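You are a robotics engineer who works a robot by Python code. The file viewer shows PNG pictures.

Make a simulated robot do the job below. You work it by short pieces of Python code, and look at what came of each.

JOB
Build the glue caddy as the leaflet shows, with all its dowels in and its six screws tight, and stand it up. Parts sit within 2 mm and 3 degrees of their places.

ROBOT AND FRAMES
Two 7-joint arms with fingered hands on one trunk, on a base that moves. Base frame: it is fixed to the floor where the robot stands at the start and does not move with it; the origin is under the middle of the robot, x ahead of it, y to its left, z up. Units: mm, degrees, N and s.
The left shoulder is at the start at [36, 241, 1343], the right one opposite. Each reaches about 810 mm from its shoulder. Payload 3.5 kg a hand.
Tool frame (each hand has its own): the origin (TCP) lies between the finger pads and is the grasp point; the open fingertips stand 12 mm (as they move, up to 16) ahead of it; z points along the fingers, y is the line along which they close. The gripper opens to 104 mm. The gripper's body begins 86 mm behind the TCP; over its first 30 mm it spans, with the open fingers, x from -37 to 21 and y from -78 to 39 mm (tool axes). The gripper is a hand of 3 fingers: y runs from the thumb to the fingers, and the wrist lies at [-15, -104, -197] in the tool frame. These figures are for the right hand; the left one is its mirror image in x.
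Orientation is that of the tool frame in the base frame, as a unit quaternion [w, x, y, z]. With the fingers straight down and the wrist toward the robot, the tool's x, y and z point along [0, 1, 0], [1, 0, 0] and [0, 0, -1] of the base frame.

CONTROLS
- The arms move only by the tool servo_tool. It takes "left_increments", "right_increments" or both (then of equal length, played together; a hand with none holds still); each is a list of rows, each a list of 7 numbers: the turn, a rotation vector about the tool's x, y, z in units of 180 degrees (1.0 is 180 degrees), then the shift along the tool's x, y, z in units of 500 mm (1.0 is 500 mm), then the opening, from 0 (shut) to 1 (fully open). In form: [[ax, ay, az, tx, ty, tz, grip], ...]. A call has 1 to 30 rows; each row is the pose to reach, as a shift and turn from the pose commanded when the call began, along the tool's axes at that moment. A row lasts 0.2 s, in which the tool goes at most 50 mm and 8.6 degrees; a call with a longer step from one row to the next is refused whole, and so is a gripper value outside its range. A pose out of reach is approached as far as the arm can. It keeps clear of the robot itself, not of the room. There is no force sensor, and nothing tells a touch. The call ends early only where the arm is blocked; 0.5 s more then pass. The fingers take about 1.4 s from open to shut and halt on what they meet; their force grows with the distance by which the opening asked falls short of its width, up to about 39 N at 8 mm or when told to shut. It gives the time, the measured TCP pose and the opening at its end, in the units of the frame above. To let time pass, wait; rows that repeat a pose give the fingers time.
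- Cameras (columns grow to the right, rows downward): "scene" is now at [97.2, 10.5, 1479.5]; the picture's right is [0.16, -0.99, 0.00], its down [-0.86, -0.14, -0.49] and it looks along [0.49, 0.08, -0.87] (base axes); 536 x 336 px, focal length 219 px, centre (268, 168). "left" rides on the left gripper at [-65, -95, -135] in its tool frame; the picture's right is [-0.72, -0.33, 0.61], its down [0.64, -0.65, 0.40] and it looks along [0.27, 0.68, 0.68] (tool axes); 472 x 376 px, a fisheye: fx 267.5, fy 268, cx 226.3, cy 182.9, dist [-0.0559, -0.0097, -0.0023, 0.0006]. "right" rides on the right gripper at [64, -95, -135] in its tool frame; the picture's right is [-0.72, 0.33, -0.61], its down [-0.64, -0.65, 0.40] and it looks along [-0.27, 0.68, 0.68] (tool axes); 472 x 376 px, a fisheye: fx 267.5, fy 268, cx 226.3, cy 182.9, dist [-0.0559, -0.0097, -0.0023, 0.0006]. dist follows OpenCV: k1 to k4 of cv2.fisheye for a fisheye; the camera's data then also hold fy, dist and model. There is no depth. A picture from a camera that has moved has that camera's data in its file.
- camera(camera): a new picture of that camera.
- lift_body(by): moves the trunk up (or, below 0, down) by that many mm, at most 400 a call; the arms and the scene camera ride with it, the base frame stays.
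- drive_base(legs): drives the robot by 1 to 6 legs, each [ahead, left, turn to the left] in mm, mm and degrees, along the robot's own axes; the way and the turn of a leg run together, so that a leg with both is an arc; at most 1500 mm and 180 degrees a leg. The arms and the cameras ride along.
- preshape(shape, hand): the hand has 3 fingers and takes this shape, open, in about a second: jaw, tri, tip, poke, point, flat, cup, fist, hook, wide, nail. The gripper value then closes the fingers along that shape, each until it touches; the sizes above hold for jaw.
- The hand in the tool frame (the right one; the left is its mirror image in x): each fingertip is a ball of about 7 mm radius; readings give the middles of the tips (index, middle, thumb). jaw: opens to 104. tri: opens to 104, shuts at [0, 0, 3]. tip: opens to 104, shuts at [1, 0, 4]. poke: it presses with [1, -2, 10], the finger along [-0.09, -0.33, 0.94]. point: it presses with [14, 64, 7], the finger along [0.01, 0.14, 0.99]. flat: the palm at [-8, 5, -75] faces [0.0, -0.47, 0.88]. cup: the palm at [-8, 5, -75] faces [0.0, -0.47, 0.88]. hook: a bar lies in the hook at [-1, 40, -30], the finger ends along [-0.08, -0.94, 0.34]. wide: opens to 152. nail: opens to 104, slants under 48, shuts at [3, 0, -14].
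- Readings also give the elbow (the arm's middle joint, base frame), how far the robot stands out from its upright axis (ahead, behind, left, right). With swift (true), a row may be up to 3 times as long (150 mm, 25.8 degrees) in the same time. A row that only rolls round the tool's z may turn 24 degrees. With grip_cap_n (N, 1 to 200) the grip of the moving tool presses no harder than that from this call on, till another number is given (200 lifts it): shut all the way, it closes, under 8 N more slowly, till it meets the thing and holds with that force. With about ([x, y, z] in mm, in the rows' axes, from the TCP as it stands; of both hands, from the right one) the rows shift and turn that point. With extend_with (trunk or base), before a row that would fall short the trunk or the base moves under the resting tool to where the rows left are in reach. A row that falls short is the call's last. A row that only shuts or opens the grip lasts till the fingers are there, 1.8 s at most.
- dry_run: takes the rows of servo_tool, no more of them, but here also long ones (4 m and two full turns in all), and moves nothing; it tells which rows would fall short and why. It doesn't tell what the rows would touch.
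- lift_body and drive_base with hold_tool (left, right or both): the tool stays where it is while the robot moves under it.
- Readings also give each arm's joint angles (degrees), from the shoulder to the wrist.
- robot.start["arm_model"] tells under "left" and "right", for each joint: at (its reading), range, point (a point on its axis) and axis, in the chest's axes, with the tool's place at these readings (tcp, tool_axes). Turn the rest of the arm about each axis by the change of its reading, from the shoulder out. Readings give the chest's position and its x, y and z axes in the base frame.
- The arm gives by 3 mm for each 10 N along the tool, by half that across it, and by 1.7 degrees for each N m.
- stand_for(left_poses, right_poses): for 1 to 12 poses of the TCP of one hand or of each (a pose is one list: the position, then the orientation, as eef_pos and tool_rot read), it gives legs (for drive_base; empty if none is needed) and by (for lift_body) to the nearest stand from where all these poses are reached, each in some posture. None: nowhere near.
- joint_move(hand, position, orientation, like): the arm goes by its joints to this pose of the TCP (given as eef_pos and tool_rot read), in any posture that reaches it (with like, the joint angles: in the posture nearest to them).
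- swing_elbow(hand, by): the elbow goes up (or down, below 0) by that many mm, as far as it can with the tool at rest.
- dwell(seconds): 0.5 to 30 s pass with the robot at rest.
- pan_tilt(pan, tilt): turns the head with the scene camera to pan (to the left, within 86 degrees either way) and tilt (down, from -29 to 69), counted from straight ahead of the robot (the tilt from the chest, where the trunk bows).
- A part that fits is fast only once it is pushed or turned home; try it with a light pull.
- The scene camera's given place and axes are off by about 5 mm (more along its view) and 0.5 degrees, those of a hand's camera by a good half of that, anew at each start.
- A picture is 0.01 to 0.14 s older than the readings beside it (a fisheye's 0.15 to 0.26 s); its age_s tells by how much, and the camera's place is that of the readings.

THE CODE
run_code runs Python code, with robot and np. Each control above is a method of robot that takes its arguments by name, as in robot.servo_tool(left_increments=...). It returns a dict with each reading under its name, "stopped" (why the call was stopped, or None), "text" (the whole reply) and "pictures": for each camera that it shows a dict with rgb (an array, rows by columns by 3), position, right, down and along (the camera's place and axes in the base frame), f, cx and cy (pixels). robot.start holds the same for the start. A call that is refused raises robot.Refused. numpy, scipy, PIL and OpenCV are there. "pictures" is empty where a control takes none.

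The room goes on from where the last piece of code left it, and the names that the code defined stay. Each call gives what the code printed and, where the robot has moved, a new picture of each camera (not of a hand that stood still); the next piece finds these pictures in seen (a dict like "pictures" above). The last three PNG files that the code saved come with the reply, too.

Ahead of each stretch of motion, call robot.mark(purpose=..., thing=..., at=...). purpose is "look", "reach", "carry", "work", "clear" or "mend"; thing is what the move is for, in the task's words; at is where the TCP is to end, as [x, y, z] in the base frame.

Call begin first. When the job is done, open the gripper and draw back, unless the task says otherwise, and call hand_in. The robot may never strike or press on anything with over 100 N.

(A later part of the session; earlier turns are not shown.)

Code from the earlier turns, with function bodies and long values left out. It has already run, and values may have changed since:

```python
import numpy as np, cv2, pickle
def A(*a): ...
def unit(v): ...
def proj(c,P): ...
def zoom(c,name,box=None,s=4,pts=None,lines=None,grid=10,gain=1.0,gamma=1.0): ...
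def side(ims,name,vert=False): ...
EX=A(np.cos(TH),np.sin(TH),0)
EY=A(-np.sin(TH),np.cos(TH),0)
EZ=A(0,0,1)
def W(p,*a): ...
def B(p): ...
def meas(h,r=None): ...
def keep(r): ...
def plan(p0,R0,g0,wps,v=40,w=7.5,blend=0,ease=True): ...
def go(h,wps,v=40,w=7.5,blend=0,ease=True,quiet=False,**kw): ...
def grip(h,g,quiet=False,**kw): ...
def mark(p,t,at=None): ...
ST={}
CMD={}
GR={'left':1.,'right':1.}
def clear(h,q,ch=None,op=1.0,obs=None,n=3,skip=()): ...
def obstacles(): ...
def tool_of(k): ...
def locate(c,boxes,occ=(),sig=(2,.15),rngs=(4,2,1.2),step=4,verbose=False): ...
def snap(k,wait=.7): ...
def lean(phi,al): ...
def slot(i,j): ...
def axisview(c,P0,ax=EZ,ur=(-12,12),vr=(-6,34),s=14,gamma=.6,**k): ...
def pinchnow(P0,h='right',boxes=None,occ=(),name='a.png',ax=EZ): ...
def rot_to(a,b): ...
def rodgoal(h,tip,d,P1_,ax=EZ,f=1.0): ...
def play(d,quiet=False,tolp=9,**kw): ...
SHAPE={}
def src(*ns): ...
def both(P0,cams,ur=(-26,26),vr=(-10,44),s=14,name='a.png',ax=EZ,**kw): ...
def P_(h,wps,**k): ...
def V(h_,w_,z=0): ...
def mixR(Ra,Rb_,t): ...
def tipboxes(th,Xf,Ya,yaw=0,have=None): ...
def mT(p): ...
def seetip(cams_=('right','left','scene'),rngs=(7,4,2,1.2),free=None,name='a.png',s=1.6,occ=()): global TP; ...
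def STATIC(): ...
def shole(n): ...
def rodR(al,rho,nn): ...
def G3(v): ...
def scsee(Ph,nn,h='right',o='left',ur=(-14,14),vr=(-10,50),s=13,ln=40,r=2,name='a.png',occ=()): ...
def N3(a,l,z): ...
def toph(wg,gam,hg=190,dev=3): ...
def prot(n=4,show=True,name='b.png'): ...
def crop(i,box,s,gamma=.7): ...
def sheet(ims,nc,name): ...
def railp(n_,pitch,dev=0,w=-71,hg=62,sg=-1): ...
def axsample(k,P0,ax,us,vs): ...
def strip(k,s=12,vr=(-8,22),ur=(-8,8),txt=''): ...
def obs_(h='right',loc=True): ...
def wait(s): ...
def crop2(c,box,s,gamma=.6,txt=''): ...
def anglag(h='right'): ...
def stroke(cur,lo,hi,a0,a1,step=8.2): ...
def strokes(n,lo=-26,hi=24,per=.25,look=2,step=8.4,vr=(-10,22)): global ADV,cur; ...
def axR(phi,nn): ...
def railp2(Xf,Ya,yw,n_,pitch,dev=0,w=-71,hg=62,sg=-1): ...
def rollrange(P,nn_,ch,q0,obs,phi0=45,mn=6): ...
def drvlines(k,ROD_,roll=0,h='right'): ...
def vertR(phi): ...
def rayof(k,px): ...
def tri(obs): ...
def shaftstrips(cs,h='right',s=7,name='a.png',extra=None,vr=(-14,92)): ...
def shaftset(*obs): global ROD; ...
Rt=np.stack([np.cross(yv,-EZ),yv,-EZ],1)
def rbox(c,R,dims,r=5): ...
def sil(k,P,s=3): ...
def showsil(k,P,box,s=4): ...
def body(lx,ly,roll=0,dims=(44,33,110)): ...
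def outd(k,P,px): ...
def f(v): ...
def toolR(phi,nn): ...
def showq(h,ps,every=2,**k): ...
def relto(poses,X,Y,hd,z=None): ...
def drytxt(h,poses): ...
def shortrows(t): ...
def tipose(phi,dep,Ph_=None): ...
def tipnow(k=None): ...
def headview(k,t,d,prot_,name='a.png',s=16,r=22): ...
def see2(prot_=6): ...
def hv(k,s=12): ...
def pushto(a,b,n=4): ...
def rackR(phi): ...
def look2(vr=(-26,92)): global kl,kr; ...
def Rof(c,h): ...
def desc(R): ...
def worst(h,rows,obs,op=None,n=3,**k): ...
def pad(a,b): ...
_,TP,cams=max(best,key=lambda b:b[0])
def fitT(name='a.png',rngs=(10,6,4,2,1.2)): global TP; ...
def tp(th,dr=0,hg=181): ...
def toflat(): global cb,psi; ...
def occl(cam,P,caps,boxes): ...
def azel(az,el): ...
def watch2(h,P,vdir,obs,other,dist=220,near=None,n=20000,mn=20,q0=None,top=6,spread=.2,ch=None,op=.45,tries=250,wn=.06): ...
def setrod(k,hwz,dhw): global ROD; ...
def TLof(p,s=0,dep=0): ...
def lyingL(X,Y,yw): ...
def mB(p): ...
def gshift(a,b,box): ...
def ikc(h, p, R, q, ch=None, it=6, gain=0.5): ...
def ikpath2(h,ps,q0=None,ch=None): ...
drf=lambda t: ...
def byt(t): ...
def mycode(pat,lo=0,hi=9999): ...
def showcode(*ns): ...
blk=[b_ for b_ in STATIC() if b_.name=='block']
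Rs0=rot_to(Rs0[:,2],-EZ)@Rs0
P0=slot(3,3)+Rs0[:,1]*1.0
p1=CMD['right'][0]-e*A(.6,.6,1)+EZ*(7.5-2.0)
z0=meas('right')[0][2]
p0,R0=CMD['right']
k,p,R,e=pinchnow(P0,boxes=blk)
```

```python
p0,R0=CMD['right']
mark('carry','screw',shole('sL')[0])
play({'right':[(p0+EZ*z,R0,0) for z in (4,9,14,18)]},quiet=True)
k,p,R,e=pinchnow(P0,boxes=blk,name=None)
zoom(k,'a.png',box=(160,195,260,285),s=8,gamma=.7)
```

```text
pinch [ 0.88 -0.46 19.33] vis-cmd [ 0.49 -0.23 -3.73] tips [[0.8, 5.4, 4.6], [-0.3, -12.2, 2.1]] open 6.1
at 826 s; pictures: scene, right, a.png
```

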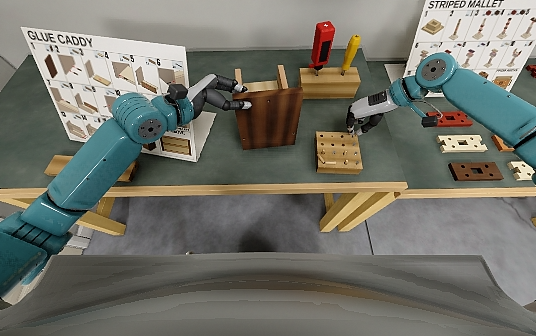

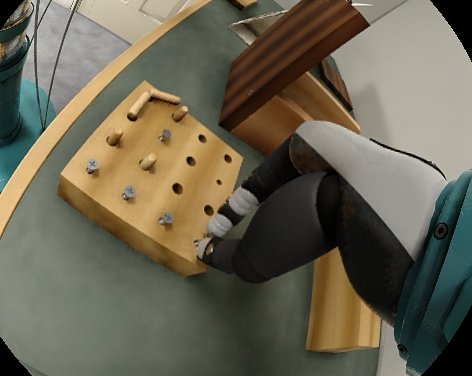

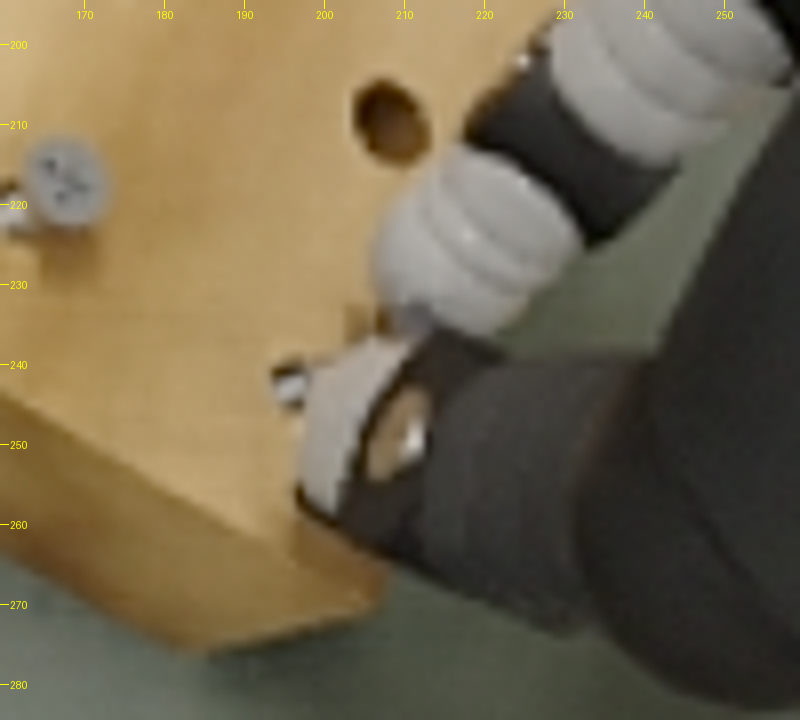

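```python
p0,R0=CMD['right']
play({'right':[(p0+EZ*z-W(.6,0,0)+W(0,0,0),R0,0) for z in (5,12,19,26,31,34)]},quiet=True)
k,p,R,e=pinchnow(P0,boxes=blk,name=None)
cl=locate(snap('left'),STATIC(),sig=(2.5,.3),rngs=(7,4,2,1.2))
cs=locate(snap('scene'),STATIC(),sig=(2.5,.3),rngs=(7,4,2,1.2))
both(slot(3,3),(k,cl,cs),ur=(-20,20),vr=(-6,62),s=12,name='a.png',lines=[A([slot(3,3),slot(3,3)+EZ*4])])
```

```text
pinch [-0.61 -0.08 54.57] vis-cmd [-0.4   0.15 -2.49] tips [[1.8, 5.2, 2.9], [1.3, -10.2, 2.1]] open 6.1
right u [-0.59 -0.81  0.  ] cam [ 90.74 -65.53 191.68]
left u [ 0.99 -0.1   0.  ] cam [ 40.66 386.81 281.07]
scene u [ 0.67 -0.74  0.  ] cam [333.81 303.14 533.09]
at 827 s; pictures: scene, right, a.png
```

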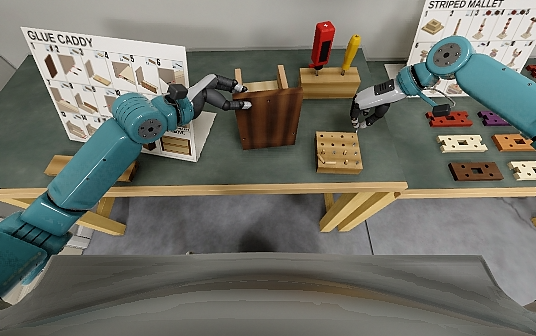

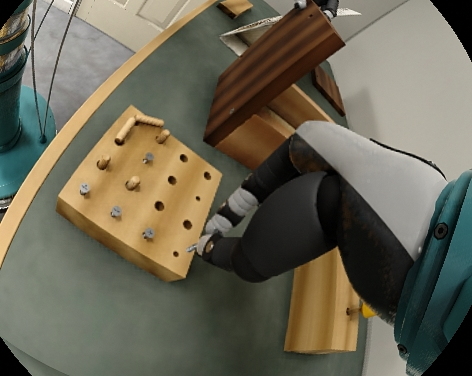

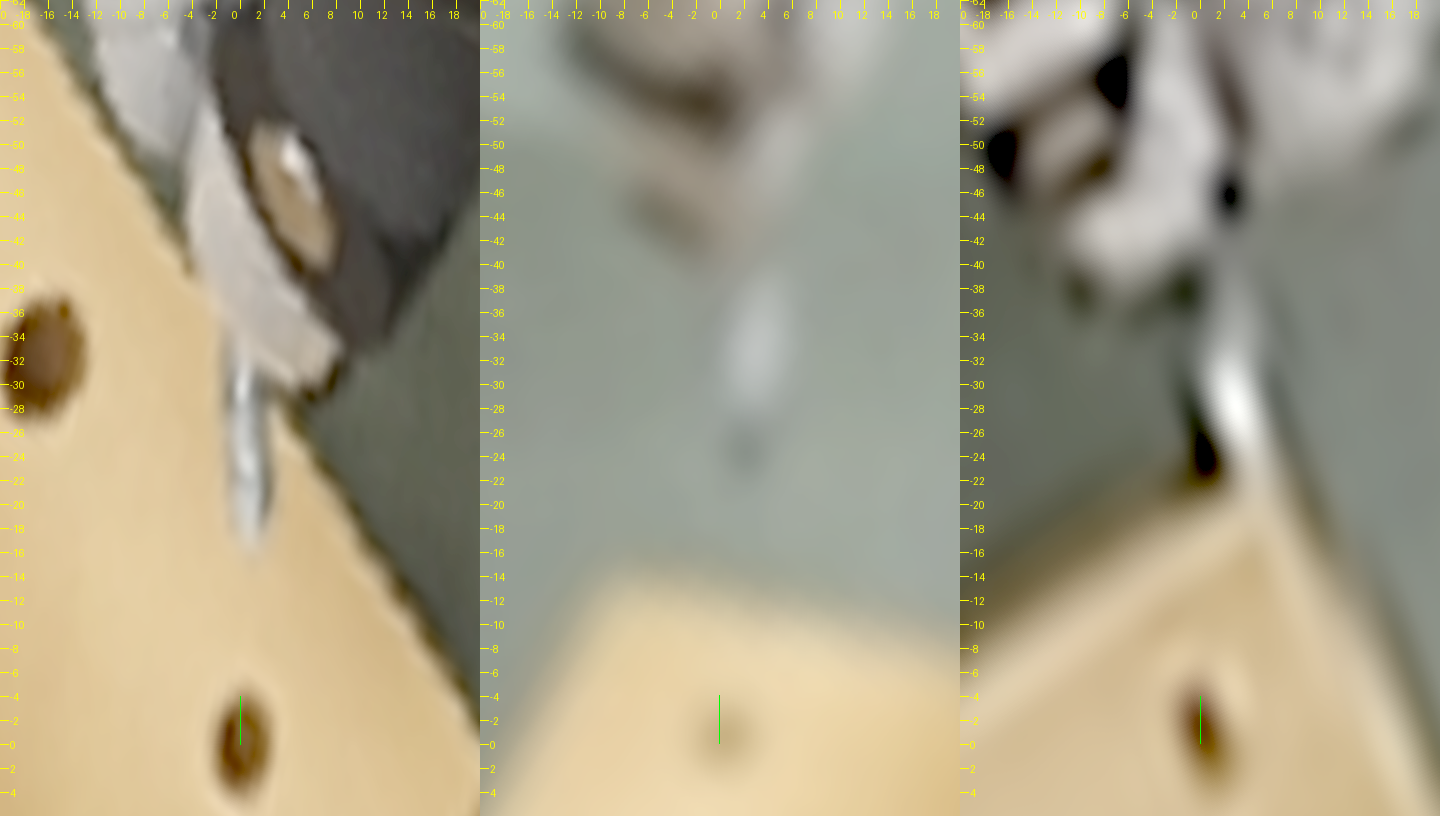

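```python
p,R=tool_of(k); tip=slot(3,3)+V(1.9,-2.2,17.5); hd_=slot(3,3)+V(3.7,-2.0,57.5); ROD=(R.T@(tip-p),R.T@unit(hd_-tip)); print(ROD)
wait(1); k2=snap('right'); print(gshift(k,k2,(180,238,202,258)),ST['r']['right_fingertips'])
Ph,nn=shole('sL'); h='right'
obT=obstacles()+mT(TP)[:-2]
p0,R0=CMD[h]
Ri=rodR(0,-62,nn)
def tp_(P,R_): return P-R_@ROD[0]
Ra=mixR(R0,Ri,.12); Rb=mixR(R0,Ri,.55); Rc_=mixR(R0,Ri,.92)
wps=[(tp_(W(410,-640,868),Ra),Ra,0),(tp_(W(385,-520,872),Rb),Rb,0),(tp_(Ph-nn*26+EZ*6-EY*40,Rc_),Rc_,0),(tp_(Ph-nn*8,Ri),Ri,0)]
ps=P_(h,wps,blend=25,v=24,w=6.5); print(len(ps))
rr=ikpath2(h,ps)
for r_,p_ in list(zip(rr,ps))[::3]+[(rr[-1],ps[-1])]: print(B(p_[0]+p_[1]@ROD[0]).round(),r_[0].round(),round(r_[1],1),clear(h,r_[0],None,.1,obT,n=2))
print(shortrows(drytxt(h,ps)))
```

```text
(array([ 1.28, -4.04, 40.08]), array([ 0.04, -0.01, -1.  ]))
(array([0.24, 0.48], dtype=float32), 0.955) [[1.8, 5.2, 2.9], [-7.7, -1.9, -59.3], [1.3, -10.2, 2.1]]
18
[ 420. -667.  859.] [ 56.  49. -55.  87.  94. -68. -59.] 0.0 [(55, 'thumb', 'block'), (60, 'fing', 'block')]
[ 405. -613.  867.] [ 53.  53. -59. 110.  74. -56. -48.] 0.0 [(53, 'fing', 'side'), (61, 'thumb', 'block')]
[ 394. -560.  869.] [ 46.  49. -62. 124.  44. -55. -39.] 0.0 [(52, 'fing', 'side'), (54, 'thumb', 'block')]
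[ 386. -503.  870.] [ 32.  38. -61. 128.  15. -58. -44.] 0.0 [(69, 'thumb', 'block'), (73, 'thumb', 'side')]
[ 385. -440.  866.] [ 22.  27. -64. 121. -10. -51. -54.] 0.0 [(59, 'fing', 'table'), (74, 'thumb', 'table')]
[ 394. -377.  861.] [ 20.  18. -69. 107. -31. -40. -54.] 0.0 [(32, 'fing', 'table'), (47, 'palm', 'table')]
[ 401. -359.  858.] [ 21.  15. -70. 102. -36. -37. -53.] 0.2 [(24, 'fing', 'table'), (36, 'palm', 'table')]
ok
at 828 s; pictures: scene
```

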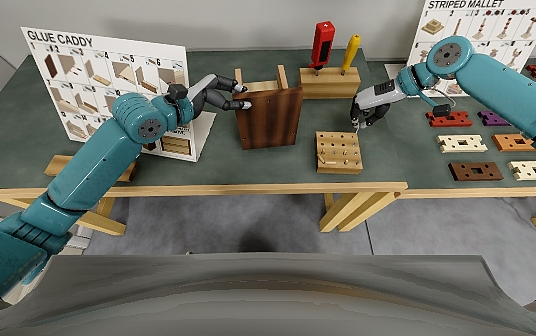

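```python
wait(1); k3=snap('right'); d_=gshift(k2,k3,(180,238,202,258)); print(d_,ST['r']['right_fingertips'])
assert np.abs(d_[0]).max()<.3
mark('carry','screw',ps[-1][0])
play({h:ps})
k,cl,tip,d=scsee(Ph,nn)
```

```text
(array([-0.12,  0.57], dtype=float32), 0.937) [[1.8, 5.2, 2.9], [-7.7, -1.9, -59.3], [0.0, -10.1, 1.0]]
Traceback (most recent call last):
  File "code453", line 2, in <module>
    assert np.abs(d_[0]).max()<.3
           ^^^^^^^^^^^^^^^^^^^^^^
AssertionError
at 829 s; pictures: scene
```

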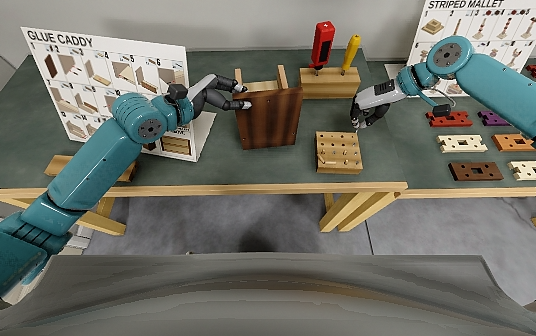

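```python
side([zoom(c_,None,box=(178,218,228,268),s=10,gamma=.7) for c_ in (k,k2,k3)],'a.png')
```

```text
at 829 s; pictures: a.png
```

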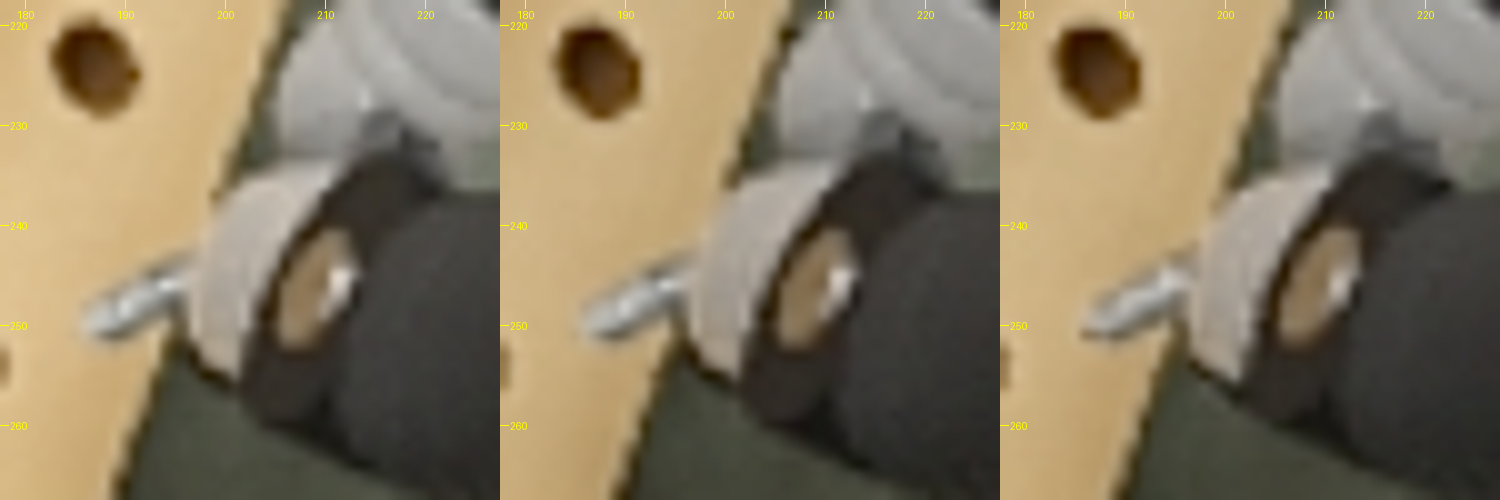

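```python
mark('carry','screw',ps[-1][0])
play({h:ps})
k,cl,tip,d=scsee(Ph,nn)
```

```text
right bench [ 361.75 -358.17  855.3 ] off [ 0.56 -0.76 -3.46] ang [ 0.1  -0.16 -0.44] open 4.9 q [32.8, 17.5, -84.0, 101.2, -39.4, -44.7, -36.3] elbow [ 116. -729.  965.]
t 833.3 robot bench [ -71.8  -420.05] head 16.3 chest z 1229.0 stopped None
tip-hole (in,left,up) [-6.3  -2.73 -1.38] dir [ 1.   -0.01  0.  ] vis-cmd [ 1.77 -2.2  -1.35] open 4.9
right u [ 0.  -0.1  1. ] cam [-185.33 -103.3   -10.07]
left u [-0.    0.97 -0.26] cam [-77.8   68.48 258.42]
at 833 s; pictures: scene, right, a.png
```

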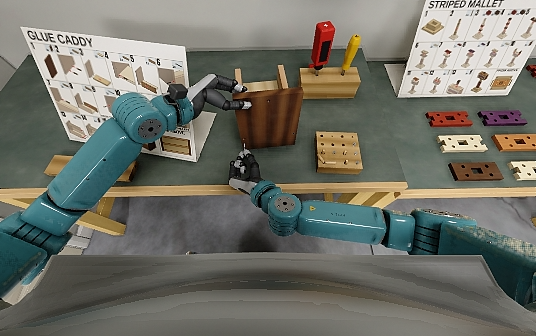

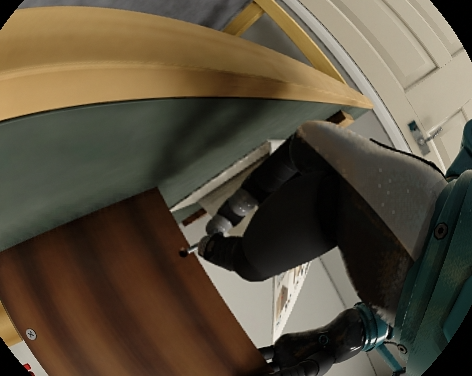

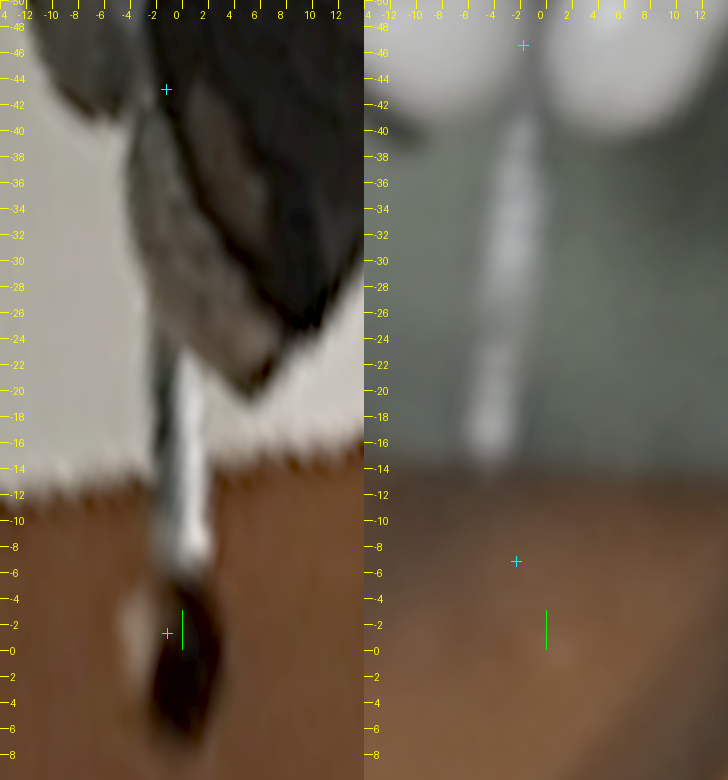

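```python
tip=Ph+N3(-14.3,-4.65,-.45); d=-unit(N3(1,-.11,.03))
p,R=meas('right'); ROD=(R.T@(tip-p),R.T@d)
pg,Rg=rodgoal(h,tip,d,Ph+N3(-3,0,.3),ax=-nn)
go(h,[(pg,Rg,None)],v=4,w=2.5,quiet=True)
k,cl,tip,d=scsee(Ph,nn)
p,R=meas('right'); print('enc tip',G3(p+R@ROD[0]-Ph))
```

```text
tip-hole (in,left,up) [-2.74  0.87  0.93] dir [ 1. -0.  0.] vis-cmd [ 0.75  0.2  -2.95] open 4.9
right u [-0.   -0.05  1.  ] cam [-163.26 -114.99   -5.45]
left u [-0.    0.97 -0.26] cam [-77.8   68.47 258.27]
enc tip [-2.7  -0.58  0.82]
at 835 s; pictures: scene, right, a.png
```

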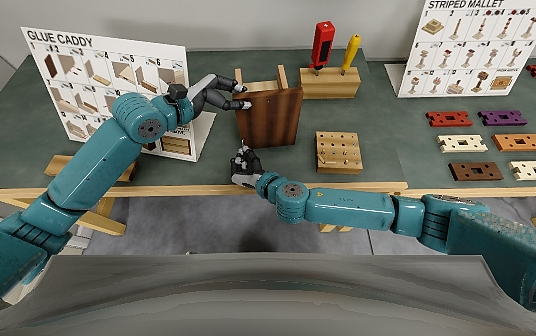

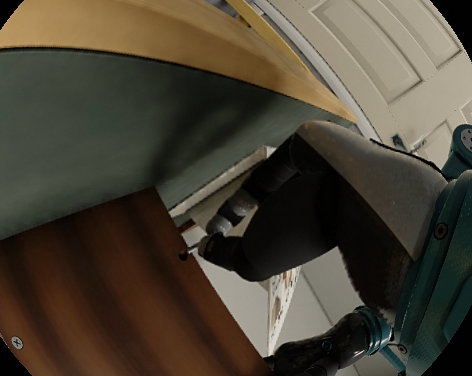

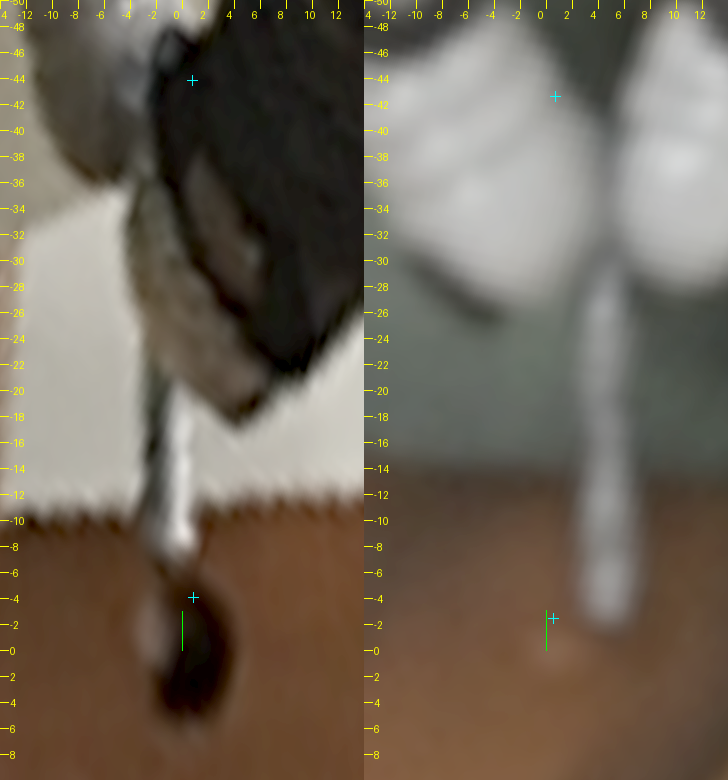

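```python
print(ST['r']['right_fingertips'])
p0,R0=CMD[h]
go(h,[(p0+N3(0,-4.4,1.6),R0,None)],v=3,quiet=True)
k,cl,tip,d=scsee(Ph,nn,vr=(-10,36),s=17); print(ST['r']['right_fingertips'])
p,R=meas('right'); print('enc tip',G3(p+R@ROD[0]-Ph))
```

```text
[[1.8, 5.2, 2.9], [-7.7, -1.9, -59.3], [0.0, -10.1, 1.0]]
tip-hole (in,left,up) [-3.17 -1.2   3.75] dir [ 1. -0.  0.] vis-cmd [ 0.31  2.56 -1.7 ] open 4.9
right u [-0.   -0.02  1.  ] cam [-163.8  -116.92   -2.44]
left u [ 0.    0.97 -0.26] cam [-77.78  68.57 258.22]
[[1.8, 5.2, 2.9], [-7.7, -1.9, -59.3], [0.0, -10.1, 1.0]]
enc tip [-2.44 -3.29  3.14]
at 836 s; pictures: scene, right, a.png
```

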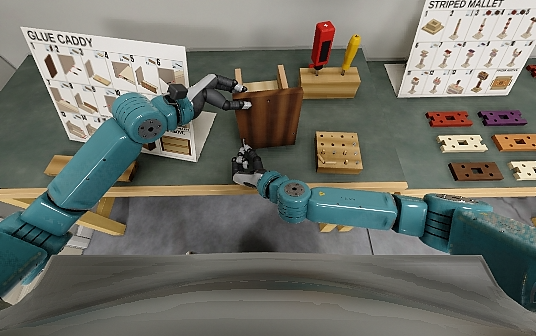

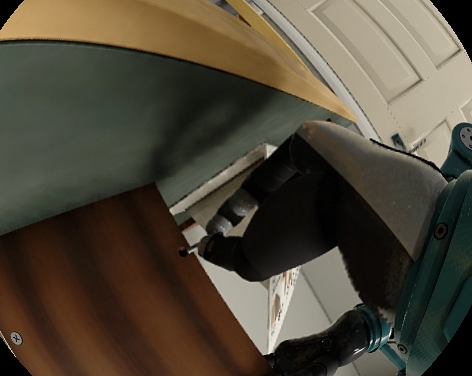

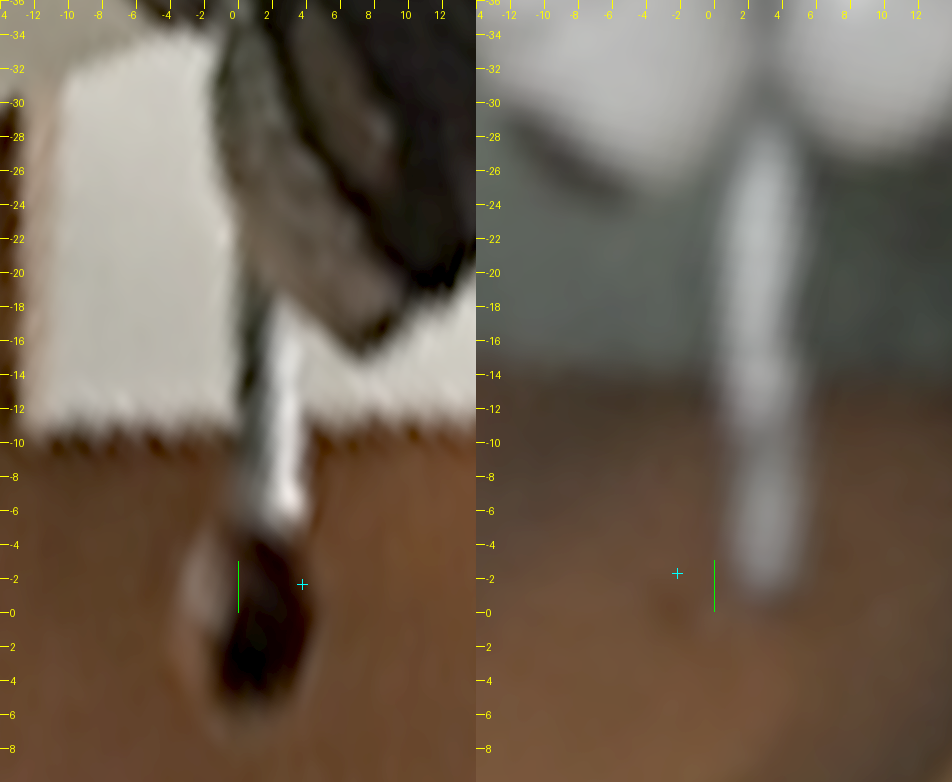

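```python
p0,R0=CMD[h]
go(h,[(p0+N3(-.3,-3.1,-2.0),R0,None)],v=3,quiet=True)
k,cl,tip,d=scsee(Ph,nn,vr=(-10,36),s=17); print(ST['r']['right_fingertips'])
p,R=meas('right'); print('enc tip',G3(p+R@ROD[0]-Ph))
```

```text
tip-hole (in,left,up) [-2.2  -4.39  2.73] dir [ 1. -0.  0.] vis-cmd [ 1.59  2.46 -0.77] open 4.9
right u [ 0.   -0.03  1.  ] cam [-162.78 -120.16   -3.78]
left u [-0.    0.97 -0.26] cam [-77.84  68.64 258.25]
[[1.8, 5.2, 2.9], [-7.7, -1.9, -59.3], [0.0, -10.1, 1.0]]
enc tip [-2.42 -6.5   1.53]
at 836 s; pictures: scene, a.png
```

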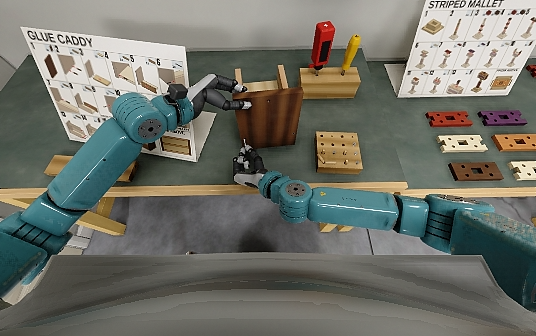

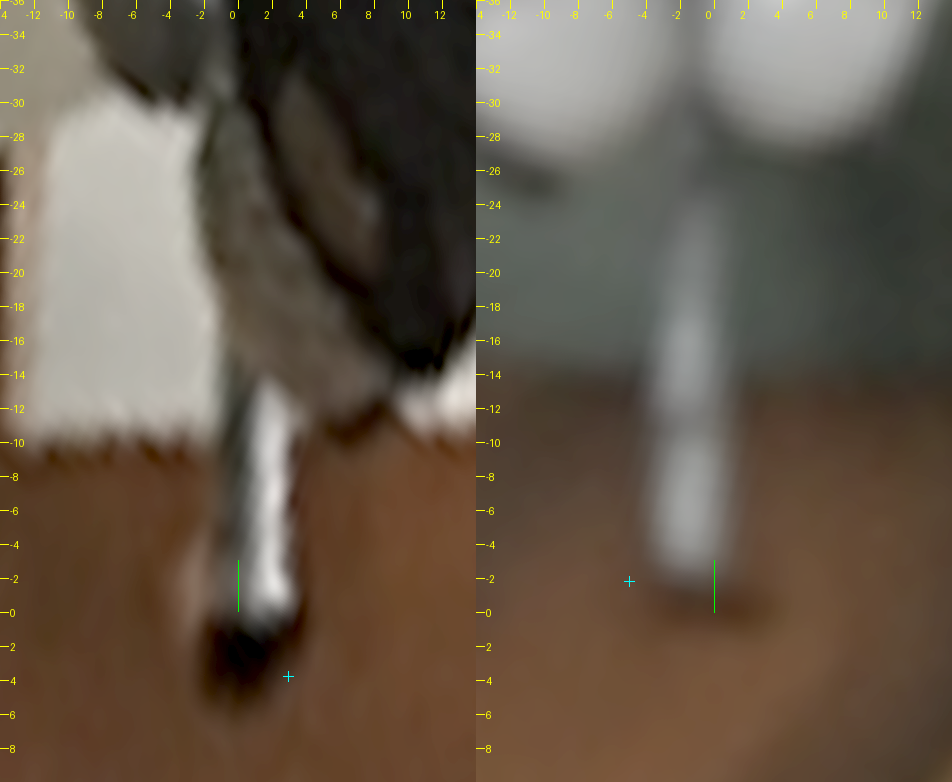

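```python
p0,R0=CMD[h]; p1=p0+N3(0,2.3,-.8)
mark('work','screw',p1+nn*22)
play({h:[(p1+nn*a_,R0,0) for a_ in (.5,2.5,5,8,11,12.5)]},quiet=True)
k,cl,tip,d=scsee(Ph,nn,vr=(-10,36),s=17); print(ST['r']['right_fingertips'])
p,R=meas('right'); print('enc tip',G3(p+R@ROD[0]-Ph))
```

```text
tip-hole (in,left,up) [ 7.97 -4.94  1.41] dir [ 1. -0.  0.] vis-cmd [-0.75 -0.46 -1.3 ] open 4.9
right u [-0.   -0.04  1.  ] cam [-152.38 -121.02   -5.29]
left u [-0.    0.97 -0.26] cam [-77.82  68.55 258.22]
[[1.8, 5.2, 2.9], [-7.7, -1.9, -59.3], [0.0, -10.1, 1.0]]
enc tip [ 9.25 -6.22 -0.32]
at 838 s; pictures: scene, right, a.png
```

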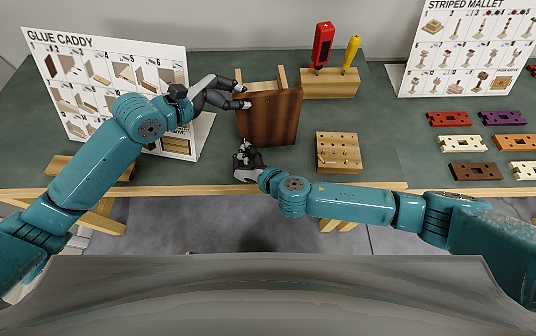

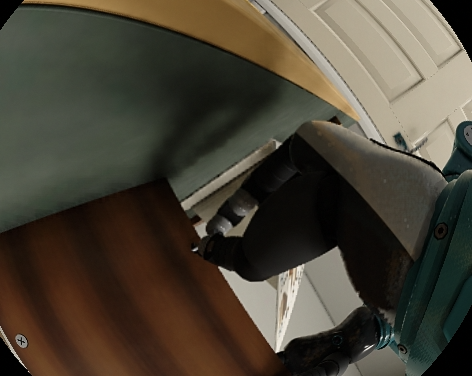

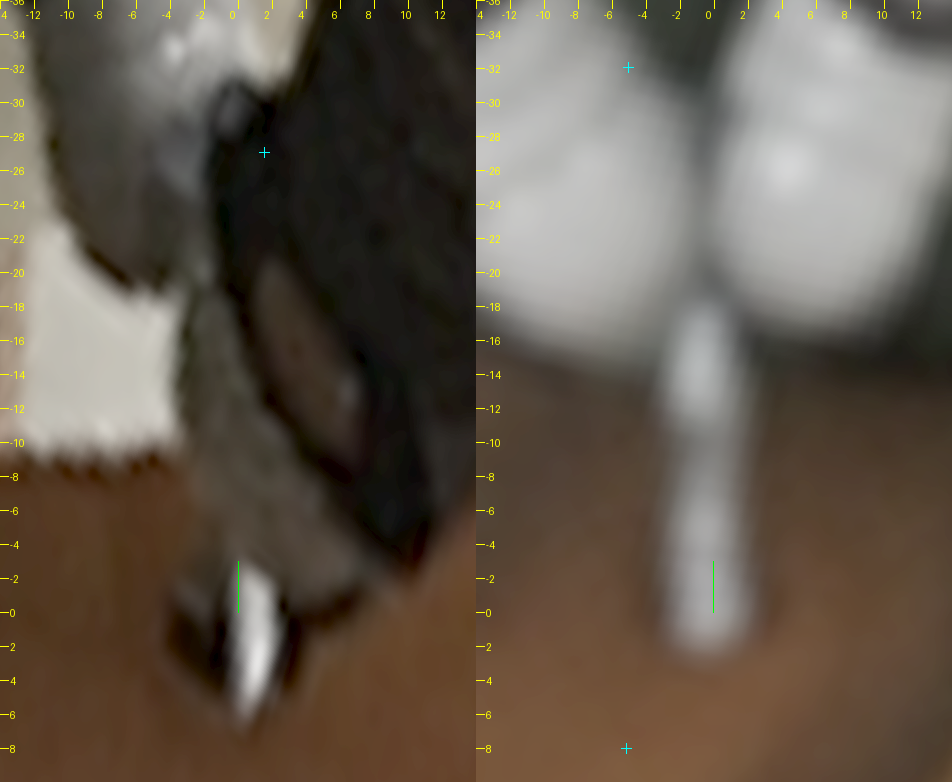

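```python
p0,R0=CMD[h]
play({h:[(p0+N3(a_,min(1,a_/4)*.6,min(1,a_/4)*.3),R0,0) for a_ in (2,5,8,10.5,12)]},quiet=True)
k,cl,tip,d=scsee(Ph,nn,vr=(-10,36),s=17); print(ST['r']['right_fingertips'])
p,R=meas('right'); print('enc tip',G3(p+R@ROD[0]-Ph),'lag',G3(p-CMD[h][0]))
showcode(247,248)
```

```text
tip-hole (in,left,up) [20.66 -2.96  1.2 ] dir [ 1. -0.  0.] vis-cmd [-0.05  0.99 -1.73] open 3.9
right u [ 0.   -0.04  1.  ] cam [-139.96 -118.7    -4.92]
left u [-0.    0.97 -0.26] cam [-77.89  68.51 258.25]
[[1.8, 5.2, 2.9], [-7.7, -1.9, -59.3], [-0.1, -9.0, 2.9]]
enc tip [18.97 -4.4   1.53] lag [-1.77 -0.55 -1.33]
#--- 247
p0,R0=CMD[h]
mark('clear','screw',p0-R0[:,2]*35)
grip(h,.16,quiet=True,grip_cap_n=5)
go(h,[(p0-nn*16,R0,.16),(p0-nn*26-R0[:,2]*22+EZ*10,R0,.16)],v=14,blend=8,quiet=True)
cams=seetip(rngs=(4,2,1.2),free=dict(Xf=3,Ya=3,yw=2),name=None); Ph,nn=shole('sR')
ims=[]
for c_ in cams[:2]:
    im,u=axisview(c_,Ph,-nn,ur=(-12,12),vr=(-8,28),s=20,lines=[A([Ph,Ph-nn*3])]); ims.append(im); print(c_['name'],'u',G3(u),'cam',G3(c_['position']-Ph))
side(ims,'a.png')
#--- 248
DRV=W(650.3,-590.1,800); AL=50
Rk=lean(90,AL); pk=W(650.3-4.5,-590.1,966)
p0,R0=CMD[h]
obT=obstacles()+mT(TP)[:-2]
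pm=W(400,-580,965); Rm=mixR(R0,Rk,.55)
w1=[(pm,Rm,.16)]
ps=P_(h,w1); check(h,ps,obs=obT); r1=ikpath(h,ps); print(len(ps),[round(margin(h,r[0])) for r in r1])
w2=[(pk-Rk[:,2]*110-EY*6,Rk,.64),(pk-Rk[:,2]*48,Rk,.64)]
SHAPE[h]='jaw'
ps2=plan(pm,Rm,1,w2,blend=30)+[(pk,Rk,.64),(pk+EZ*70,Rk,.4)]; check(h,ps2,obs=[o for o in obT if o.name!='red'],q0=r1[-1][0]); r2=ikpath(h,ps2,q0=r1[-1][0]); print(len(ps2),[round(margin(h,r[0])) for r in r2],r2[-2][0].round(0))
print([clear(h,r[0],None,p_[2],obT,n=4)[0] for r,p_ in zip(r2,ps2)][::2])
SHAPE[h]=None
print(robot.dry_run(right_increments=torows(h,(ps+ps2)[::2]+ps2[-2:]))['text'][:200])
at 839 s; pictures: scene, right, a.png
```

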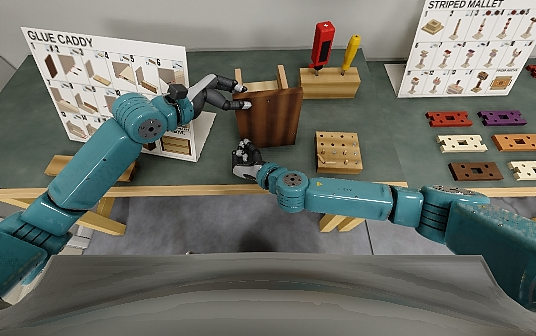

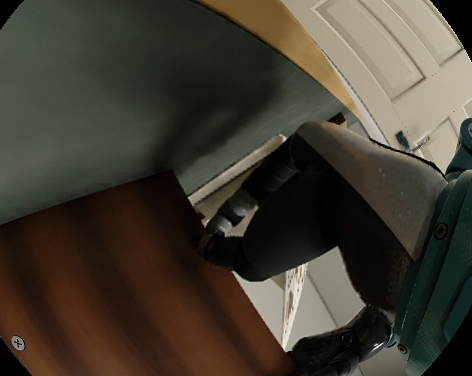

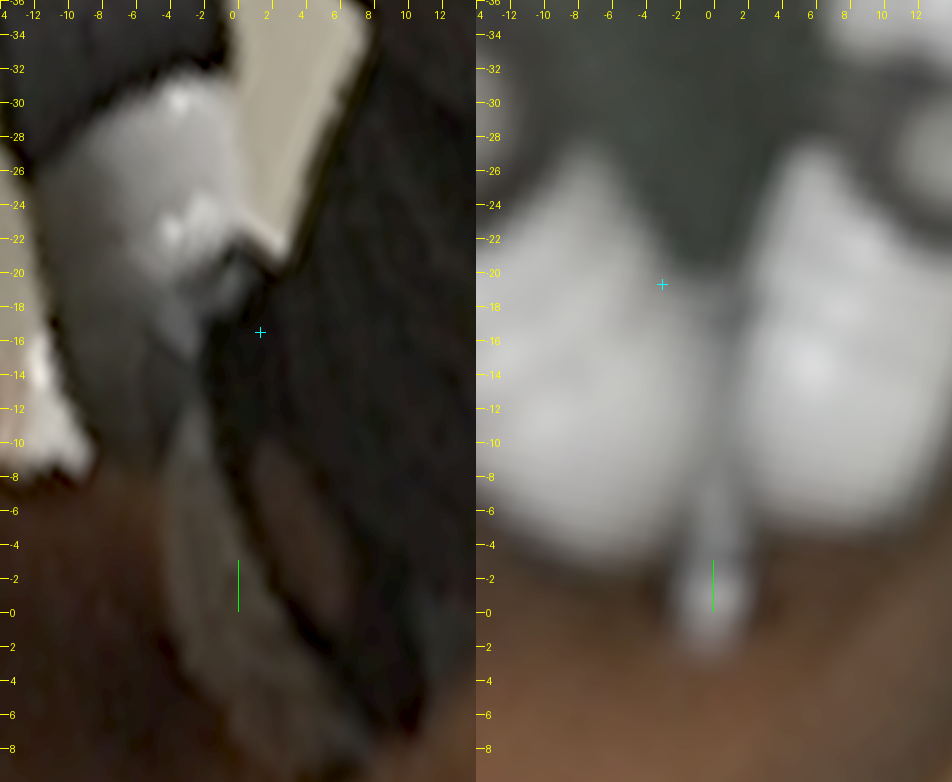

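```python
p0,R0=CMD[h]
mark('clear','screw',p0-nn*50)
grip(h,.17,quiet=True,grip_cap_n=5)
go(h,[(p0-nn*18,R0,.17),(p0-nn*45+N3(0,-12,12),R0,.17)],v=14,blend=8,quiet=True)
cams=seetip(rngs=(4,2,1.2),free=dict(Xf=3,Ya=3,yw=2),name=None); Ph,nn=shole('sL')
ims=[]
for c_ in cams[:2]:
    im,u=axisview(c_,Ph,-nn,ur=(-12,12),vr=(-8,28),s=20,lines=[A([Ph,Ph-nn*3])]); ims.append(im); print(c_['name'],'u',G3(u),'cam',G3(c_['position']-Ph))
side(ims,'a.png')
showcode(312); print(desc(Rt))
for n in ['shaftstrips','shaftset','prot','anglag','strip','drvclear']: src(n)
```

```text
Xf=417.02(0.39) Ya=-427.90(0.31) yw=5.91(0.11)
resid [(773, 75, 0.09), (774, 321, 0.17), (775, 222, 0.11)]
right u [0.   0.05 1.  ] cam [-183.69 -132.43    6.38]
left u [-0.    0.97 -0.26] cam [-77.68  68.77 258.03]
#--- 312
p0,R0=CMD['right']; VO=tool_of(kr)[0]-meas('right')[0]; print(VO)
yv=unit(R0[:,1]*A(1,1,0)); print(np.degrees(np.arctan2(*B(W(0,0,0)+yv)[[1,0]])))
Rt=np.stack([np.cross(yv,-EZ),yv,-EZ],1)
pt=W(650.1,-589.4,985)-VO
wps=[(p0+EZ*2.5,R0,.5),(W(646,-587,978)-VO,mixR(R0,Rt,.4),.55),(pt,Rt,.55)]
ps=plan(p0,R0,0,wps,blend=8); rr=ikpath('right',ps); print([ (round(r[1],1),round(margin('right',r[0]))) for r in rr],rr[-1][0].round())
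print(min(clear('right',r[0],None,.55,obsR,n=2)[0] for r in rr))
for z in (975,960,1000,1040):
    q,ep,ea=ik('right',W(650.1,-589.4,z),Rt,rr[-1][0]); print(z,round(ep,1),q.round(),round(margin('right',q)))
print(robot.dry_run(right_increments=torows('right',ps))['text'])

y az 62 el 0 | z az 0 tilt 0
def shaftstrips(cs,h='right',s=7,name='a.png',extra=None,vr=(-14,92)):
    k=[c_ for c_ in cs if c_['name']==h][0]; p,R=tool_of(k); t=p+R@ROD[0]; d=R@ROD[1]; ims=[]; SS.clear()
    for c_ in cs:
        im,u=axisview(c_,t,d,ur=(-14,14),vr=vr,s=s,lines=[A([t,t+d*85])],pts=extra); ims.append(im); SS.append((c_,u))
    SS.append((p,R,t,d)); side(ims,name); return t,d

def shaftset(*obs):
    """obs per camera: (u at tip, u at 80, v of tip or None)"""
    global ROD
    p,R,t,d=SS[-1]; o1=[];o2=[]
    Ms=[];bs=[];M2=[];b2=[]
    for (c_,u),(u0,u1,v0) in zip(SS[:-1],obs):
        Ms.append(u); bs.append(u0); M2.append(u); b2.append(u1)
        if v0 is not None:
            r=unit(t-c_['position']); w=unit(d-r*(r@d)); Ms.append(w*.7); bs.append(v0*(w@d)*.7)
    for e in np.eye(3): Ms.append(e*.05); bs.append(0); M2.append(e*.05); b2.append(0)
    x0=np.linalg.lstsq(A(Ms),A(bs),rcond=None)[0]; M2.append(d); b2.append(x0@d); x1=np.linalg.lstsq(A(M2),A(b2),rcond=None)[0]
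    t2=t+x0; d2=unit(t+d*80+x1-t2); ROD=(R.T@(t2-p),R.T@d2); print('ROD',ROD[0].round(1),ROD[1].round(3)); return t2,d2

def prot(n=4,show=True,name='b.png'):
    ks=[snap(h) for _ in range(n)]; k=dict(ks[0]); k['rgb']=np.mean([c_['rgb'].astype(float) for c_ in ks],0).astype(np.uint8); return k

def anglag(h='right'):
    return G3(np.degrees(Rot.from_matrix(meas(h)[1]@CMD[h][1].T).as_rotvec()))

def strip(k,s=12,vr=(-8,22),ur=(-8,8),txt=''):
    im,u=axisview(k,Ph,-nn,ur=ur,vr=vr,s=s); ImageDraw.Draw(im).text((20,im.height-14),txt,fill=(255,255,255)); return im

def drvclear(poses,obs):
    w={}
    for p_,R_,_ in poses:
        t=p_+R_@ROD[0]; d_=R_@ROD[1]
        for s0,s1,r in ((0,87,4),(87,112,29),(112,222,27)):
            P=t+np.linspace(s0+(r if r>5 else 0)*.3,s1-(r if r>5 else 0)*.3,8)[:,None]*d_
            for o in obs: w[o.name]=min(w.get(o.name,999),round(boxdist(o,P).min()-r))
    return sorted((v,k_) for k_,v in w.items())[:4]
at 843 s; pictures: scene, right, a.png
```

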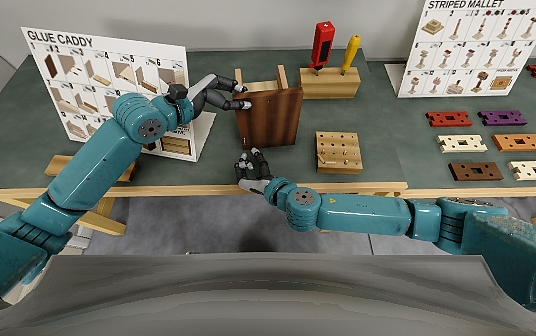

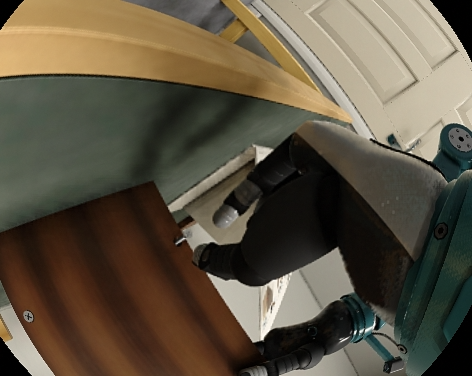

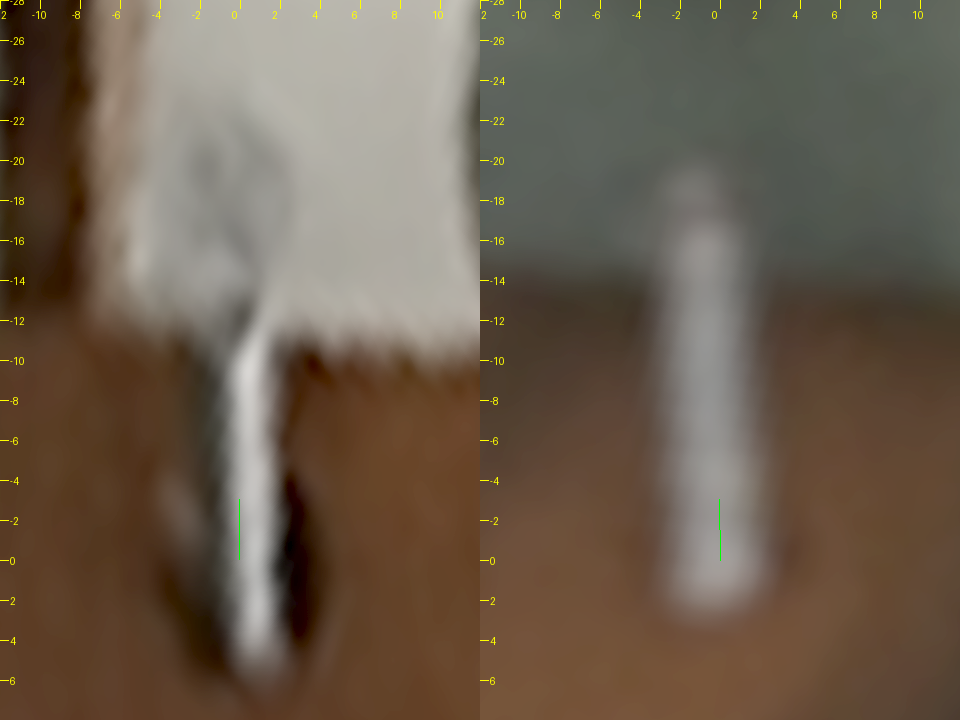

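```python
kr,kl,ks_=cams
tb=tipboxes(90,TP['Xf'],TP['Ya'],TP['yw']); obsA=obstacles()+tb
def bodyP(az,lx=0,ly=0,dz=0,dims=(44,33,110)):
    Rt_=lean(az,0); d=unit(EZ+EX*np.tan(np.radians(lx))+EY*np.tan(np.radians(ly))); Rb=rot_to(EZ,d)@Rt_
    return rbox(W(650.1,-589.4,806+dz)+d*167,Rb,dims)
P=bodyP(12)
side([showsil(kl,P,(265,90,345,180),7),showsil(ks_,P,(300,10,350,85),8)],'a.png')
p0,R0=CMD['right']; Rt=lean(12,0)
wps=[(W(330,-520,960),mixR(R0,Rt,.3),.2),(W(440,-610,1050),mixR(R0,Rt,.75),.2),(W(560,-605,1060),Rt,.2)]
ps=P_('right',wps,blend=40,v=34,w=7.5); rr=ikpath2('right',ps)
ql=A(ST['r']['left_joint angles'])
for r_,p_ in list(zip(rr,ps))[::3]+[(rr[-1],ps[-1])]: print(B(p_[0]).round(),r_[0].round(),round(r_[1],1),clear('right',r_[0],None,.2,obsA,n=2))
more=plan(*ps[-1],[(W(650,-589.4,1052),Rt,.55),(W(650,-589.4,955),Rt,.55)],v=40)
print(len(ps),shortrows(drytxt('right',(ps+more)[::2]+more[-1:])))
for p_ in more: q,ep,ea=ikc('right',p_[0],p_[1],rr[-1][0]); print(B(p_[0]).round(),q.round(),round(ep,1))
```

```text
[ 350. -387.  880.] [ 29.  26. -76. 113. -27. -39. -49.] 0.0 [(47, 'fing', 'table'), (63, 'palm', 'table')]
[ 338. -467.  928.] [ 15.  32. -59. 131. -18. -49. -46.] 0.1 [(89, 'fing', 'side'), (91, 'thumb', 'side')]
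[ 344. -530.  971.] [ 17.  36. -49. 143.  -7. -65. -32.] 0.0 [(77, 'fing', 'side'), (95, 'thumb', 'side')]
[ 383. -564. 1004.] [ 45.  44. -57. 140.  10. -77.   0.] 0.0 [(32, 'fing', 'side'), (74, 'thumb', 'side')]
[ 423. -596. 1036.] [ 73.  51. -71. 131.  32. -75.  26.] 0.1 [(62, 'fing', 'side'), (89, 'thumb', 'side')]
[ 485. -608. 1054.] [ 84.  46. -73. 110.  49. -72.  33.] 0.0 [(100, 'fing', 'red'), (109, 'thumb', 'side')]
[ 553. -605. 1059.] [ 88.  35. -72.  83.  60. -71.  33.] 0.0 [(31, 'fing', 'red'), (76, 'thumb', 'red')]
[ 560. -605. 1060.] [ 88.  33. -71.  80.  61. -71.  33.] 0.0 [(26, 'fing', 'red'), (70, 'thumb', 'red')]
20 ok
[ 577. -602. 1058.] [ 88.  30. -70.  74.  61. -70.  30.] 0.0
[ 612. -596. 1055.] [ 88.  22. -67.  59.  60. -68.  22.] 0.0
[ 647. -590. 1052.] [ 90.  11. -61.  38.  58. -65.  10.] 0.0
[ 650. -589. 1020.] [ 87.  10. -60.  35.  56. -61.   8.] 0.1
[ 650. -589.  985.] [ 83.   9. -58.  33.  54. -58.   7.] 0.0
[ 650. -589.  964.] [ 82.   8. -58.  31.  54. -55.   6.] 0.0
[ 650. -589.  955.] [ 81.   8. -58.  30.  54. -54.   6.] 0.1
at 843 s; pictures: scene, a.png
```

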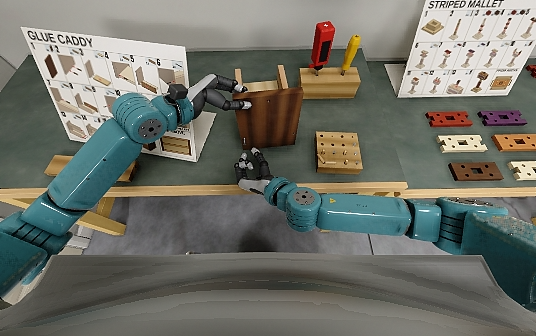

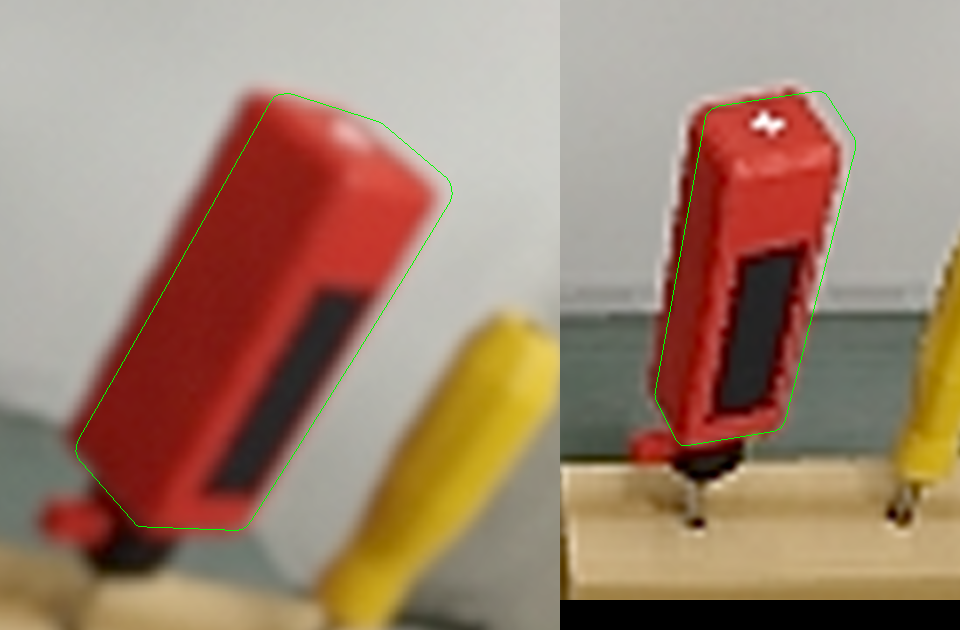

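```python
wps=[(W(350,-560,925),mixR(R0,Rt,.3),.2),(W(450,-640,1020),mixR(R0,Rt,.75),.2),(W(545,-605,1058),Rt,.2)]
ps=P_('right',wps,blend=50,v=34,w=7.5); rr=ikpath2('right',ps)
print(max(r_[0][3] for r_ in rr),worst('right',ps,obsA),shortrows(drytxt('right',ps)))
assert worst('right',ps,obsA)[2][0][0]>25
mark('reach','driver',W(650,-589.4,955))
play({'right':ps})
keep(robot.preshape(shape='jaw',hand='right')); GR['right']=1.; SHAPE['right']='jaw'
cams=seetip(name=None); kr,kl,ks_=cams
def redmask(k):
    im=k['rgb'].astype(float); return (im[...,0]>1.9*im[...,1]+8)&(im[...,0]>1.9*im[...,2]+8)
P=bodyP(12); uv=proj(kr,P); bx_=(int(uv[:,0].min()-25),int(uv[:,1].min()-25),int(uv[:,0].max()+25),int(uv[:,1].max()+25))
showsil(kr,P,bx_,5).save('a.png'); print(bx_)
```

```text
137.15214682262229 (np.float64(0.0), 7, [(36, 'fing', 'red'), (38, 'fing', 'side'), (44, 'fing', 'table')]) ok
right bench [ 545.17 -605.54 1056.1 ] off [ 0.17 -0.54 -1.9 ] ang [ 0.23 -0.25 -0.17] open 16.2 q [68.4, 24.0, -38.0, 85.5, 40.5, -88.8, 21.8] elbow [ 238. -771. 1115.]
t 847.2 robot bench [ -71.89 -420.02] head 16.3 chest z 1229.5 stopped None
th=89.88(0.08) Xf=417.57(0.27) Ya=-428.27(0.23) yw=5.90(0.08)
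resid [(776, 347, 0.15), (777, 331, 0.16), (778, 225, 0.09)]
(145, 116, 283, 244)
at 848 s; pictures: scene, right, a.png
```

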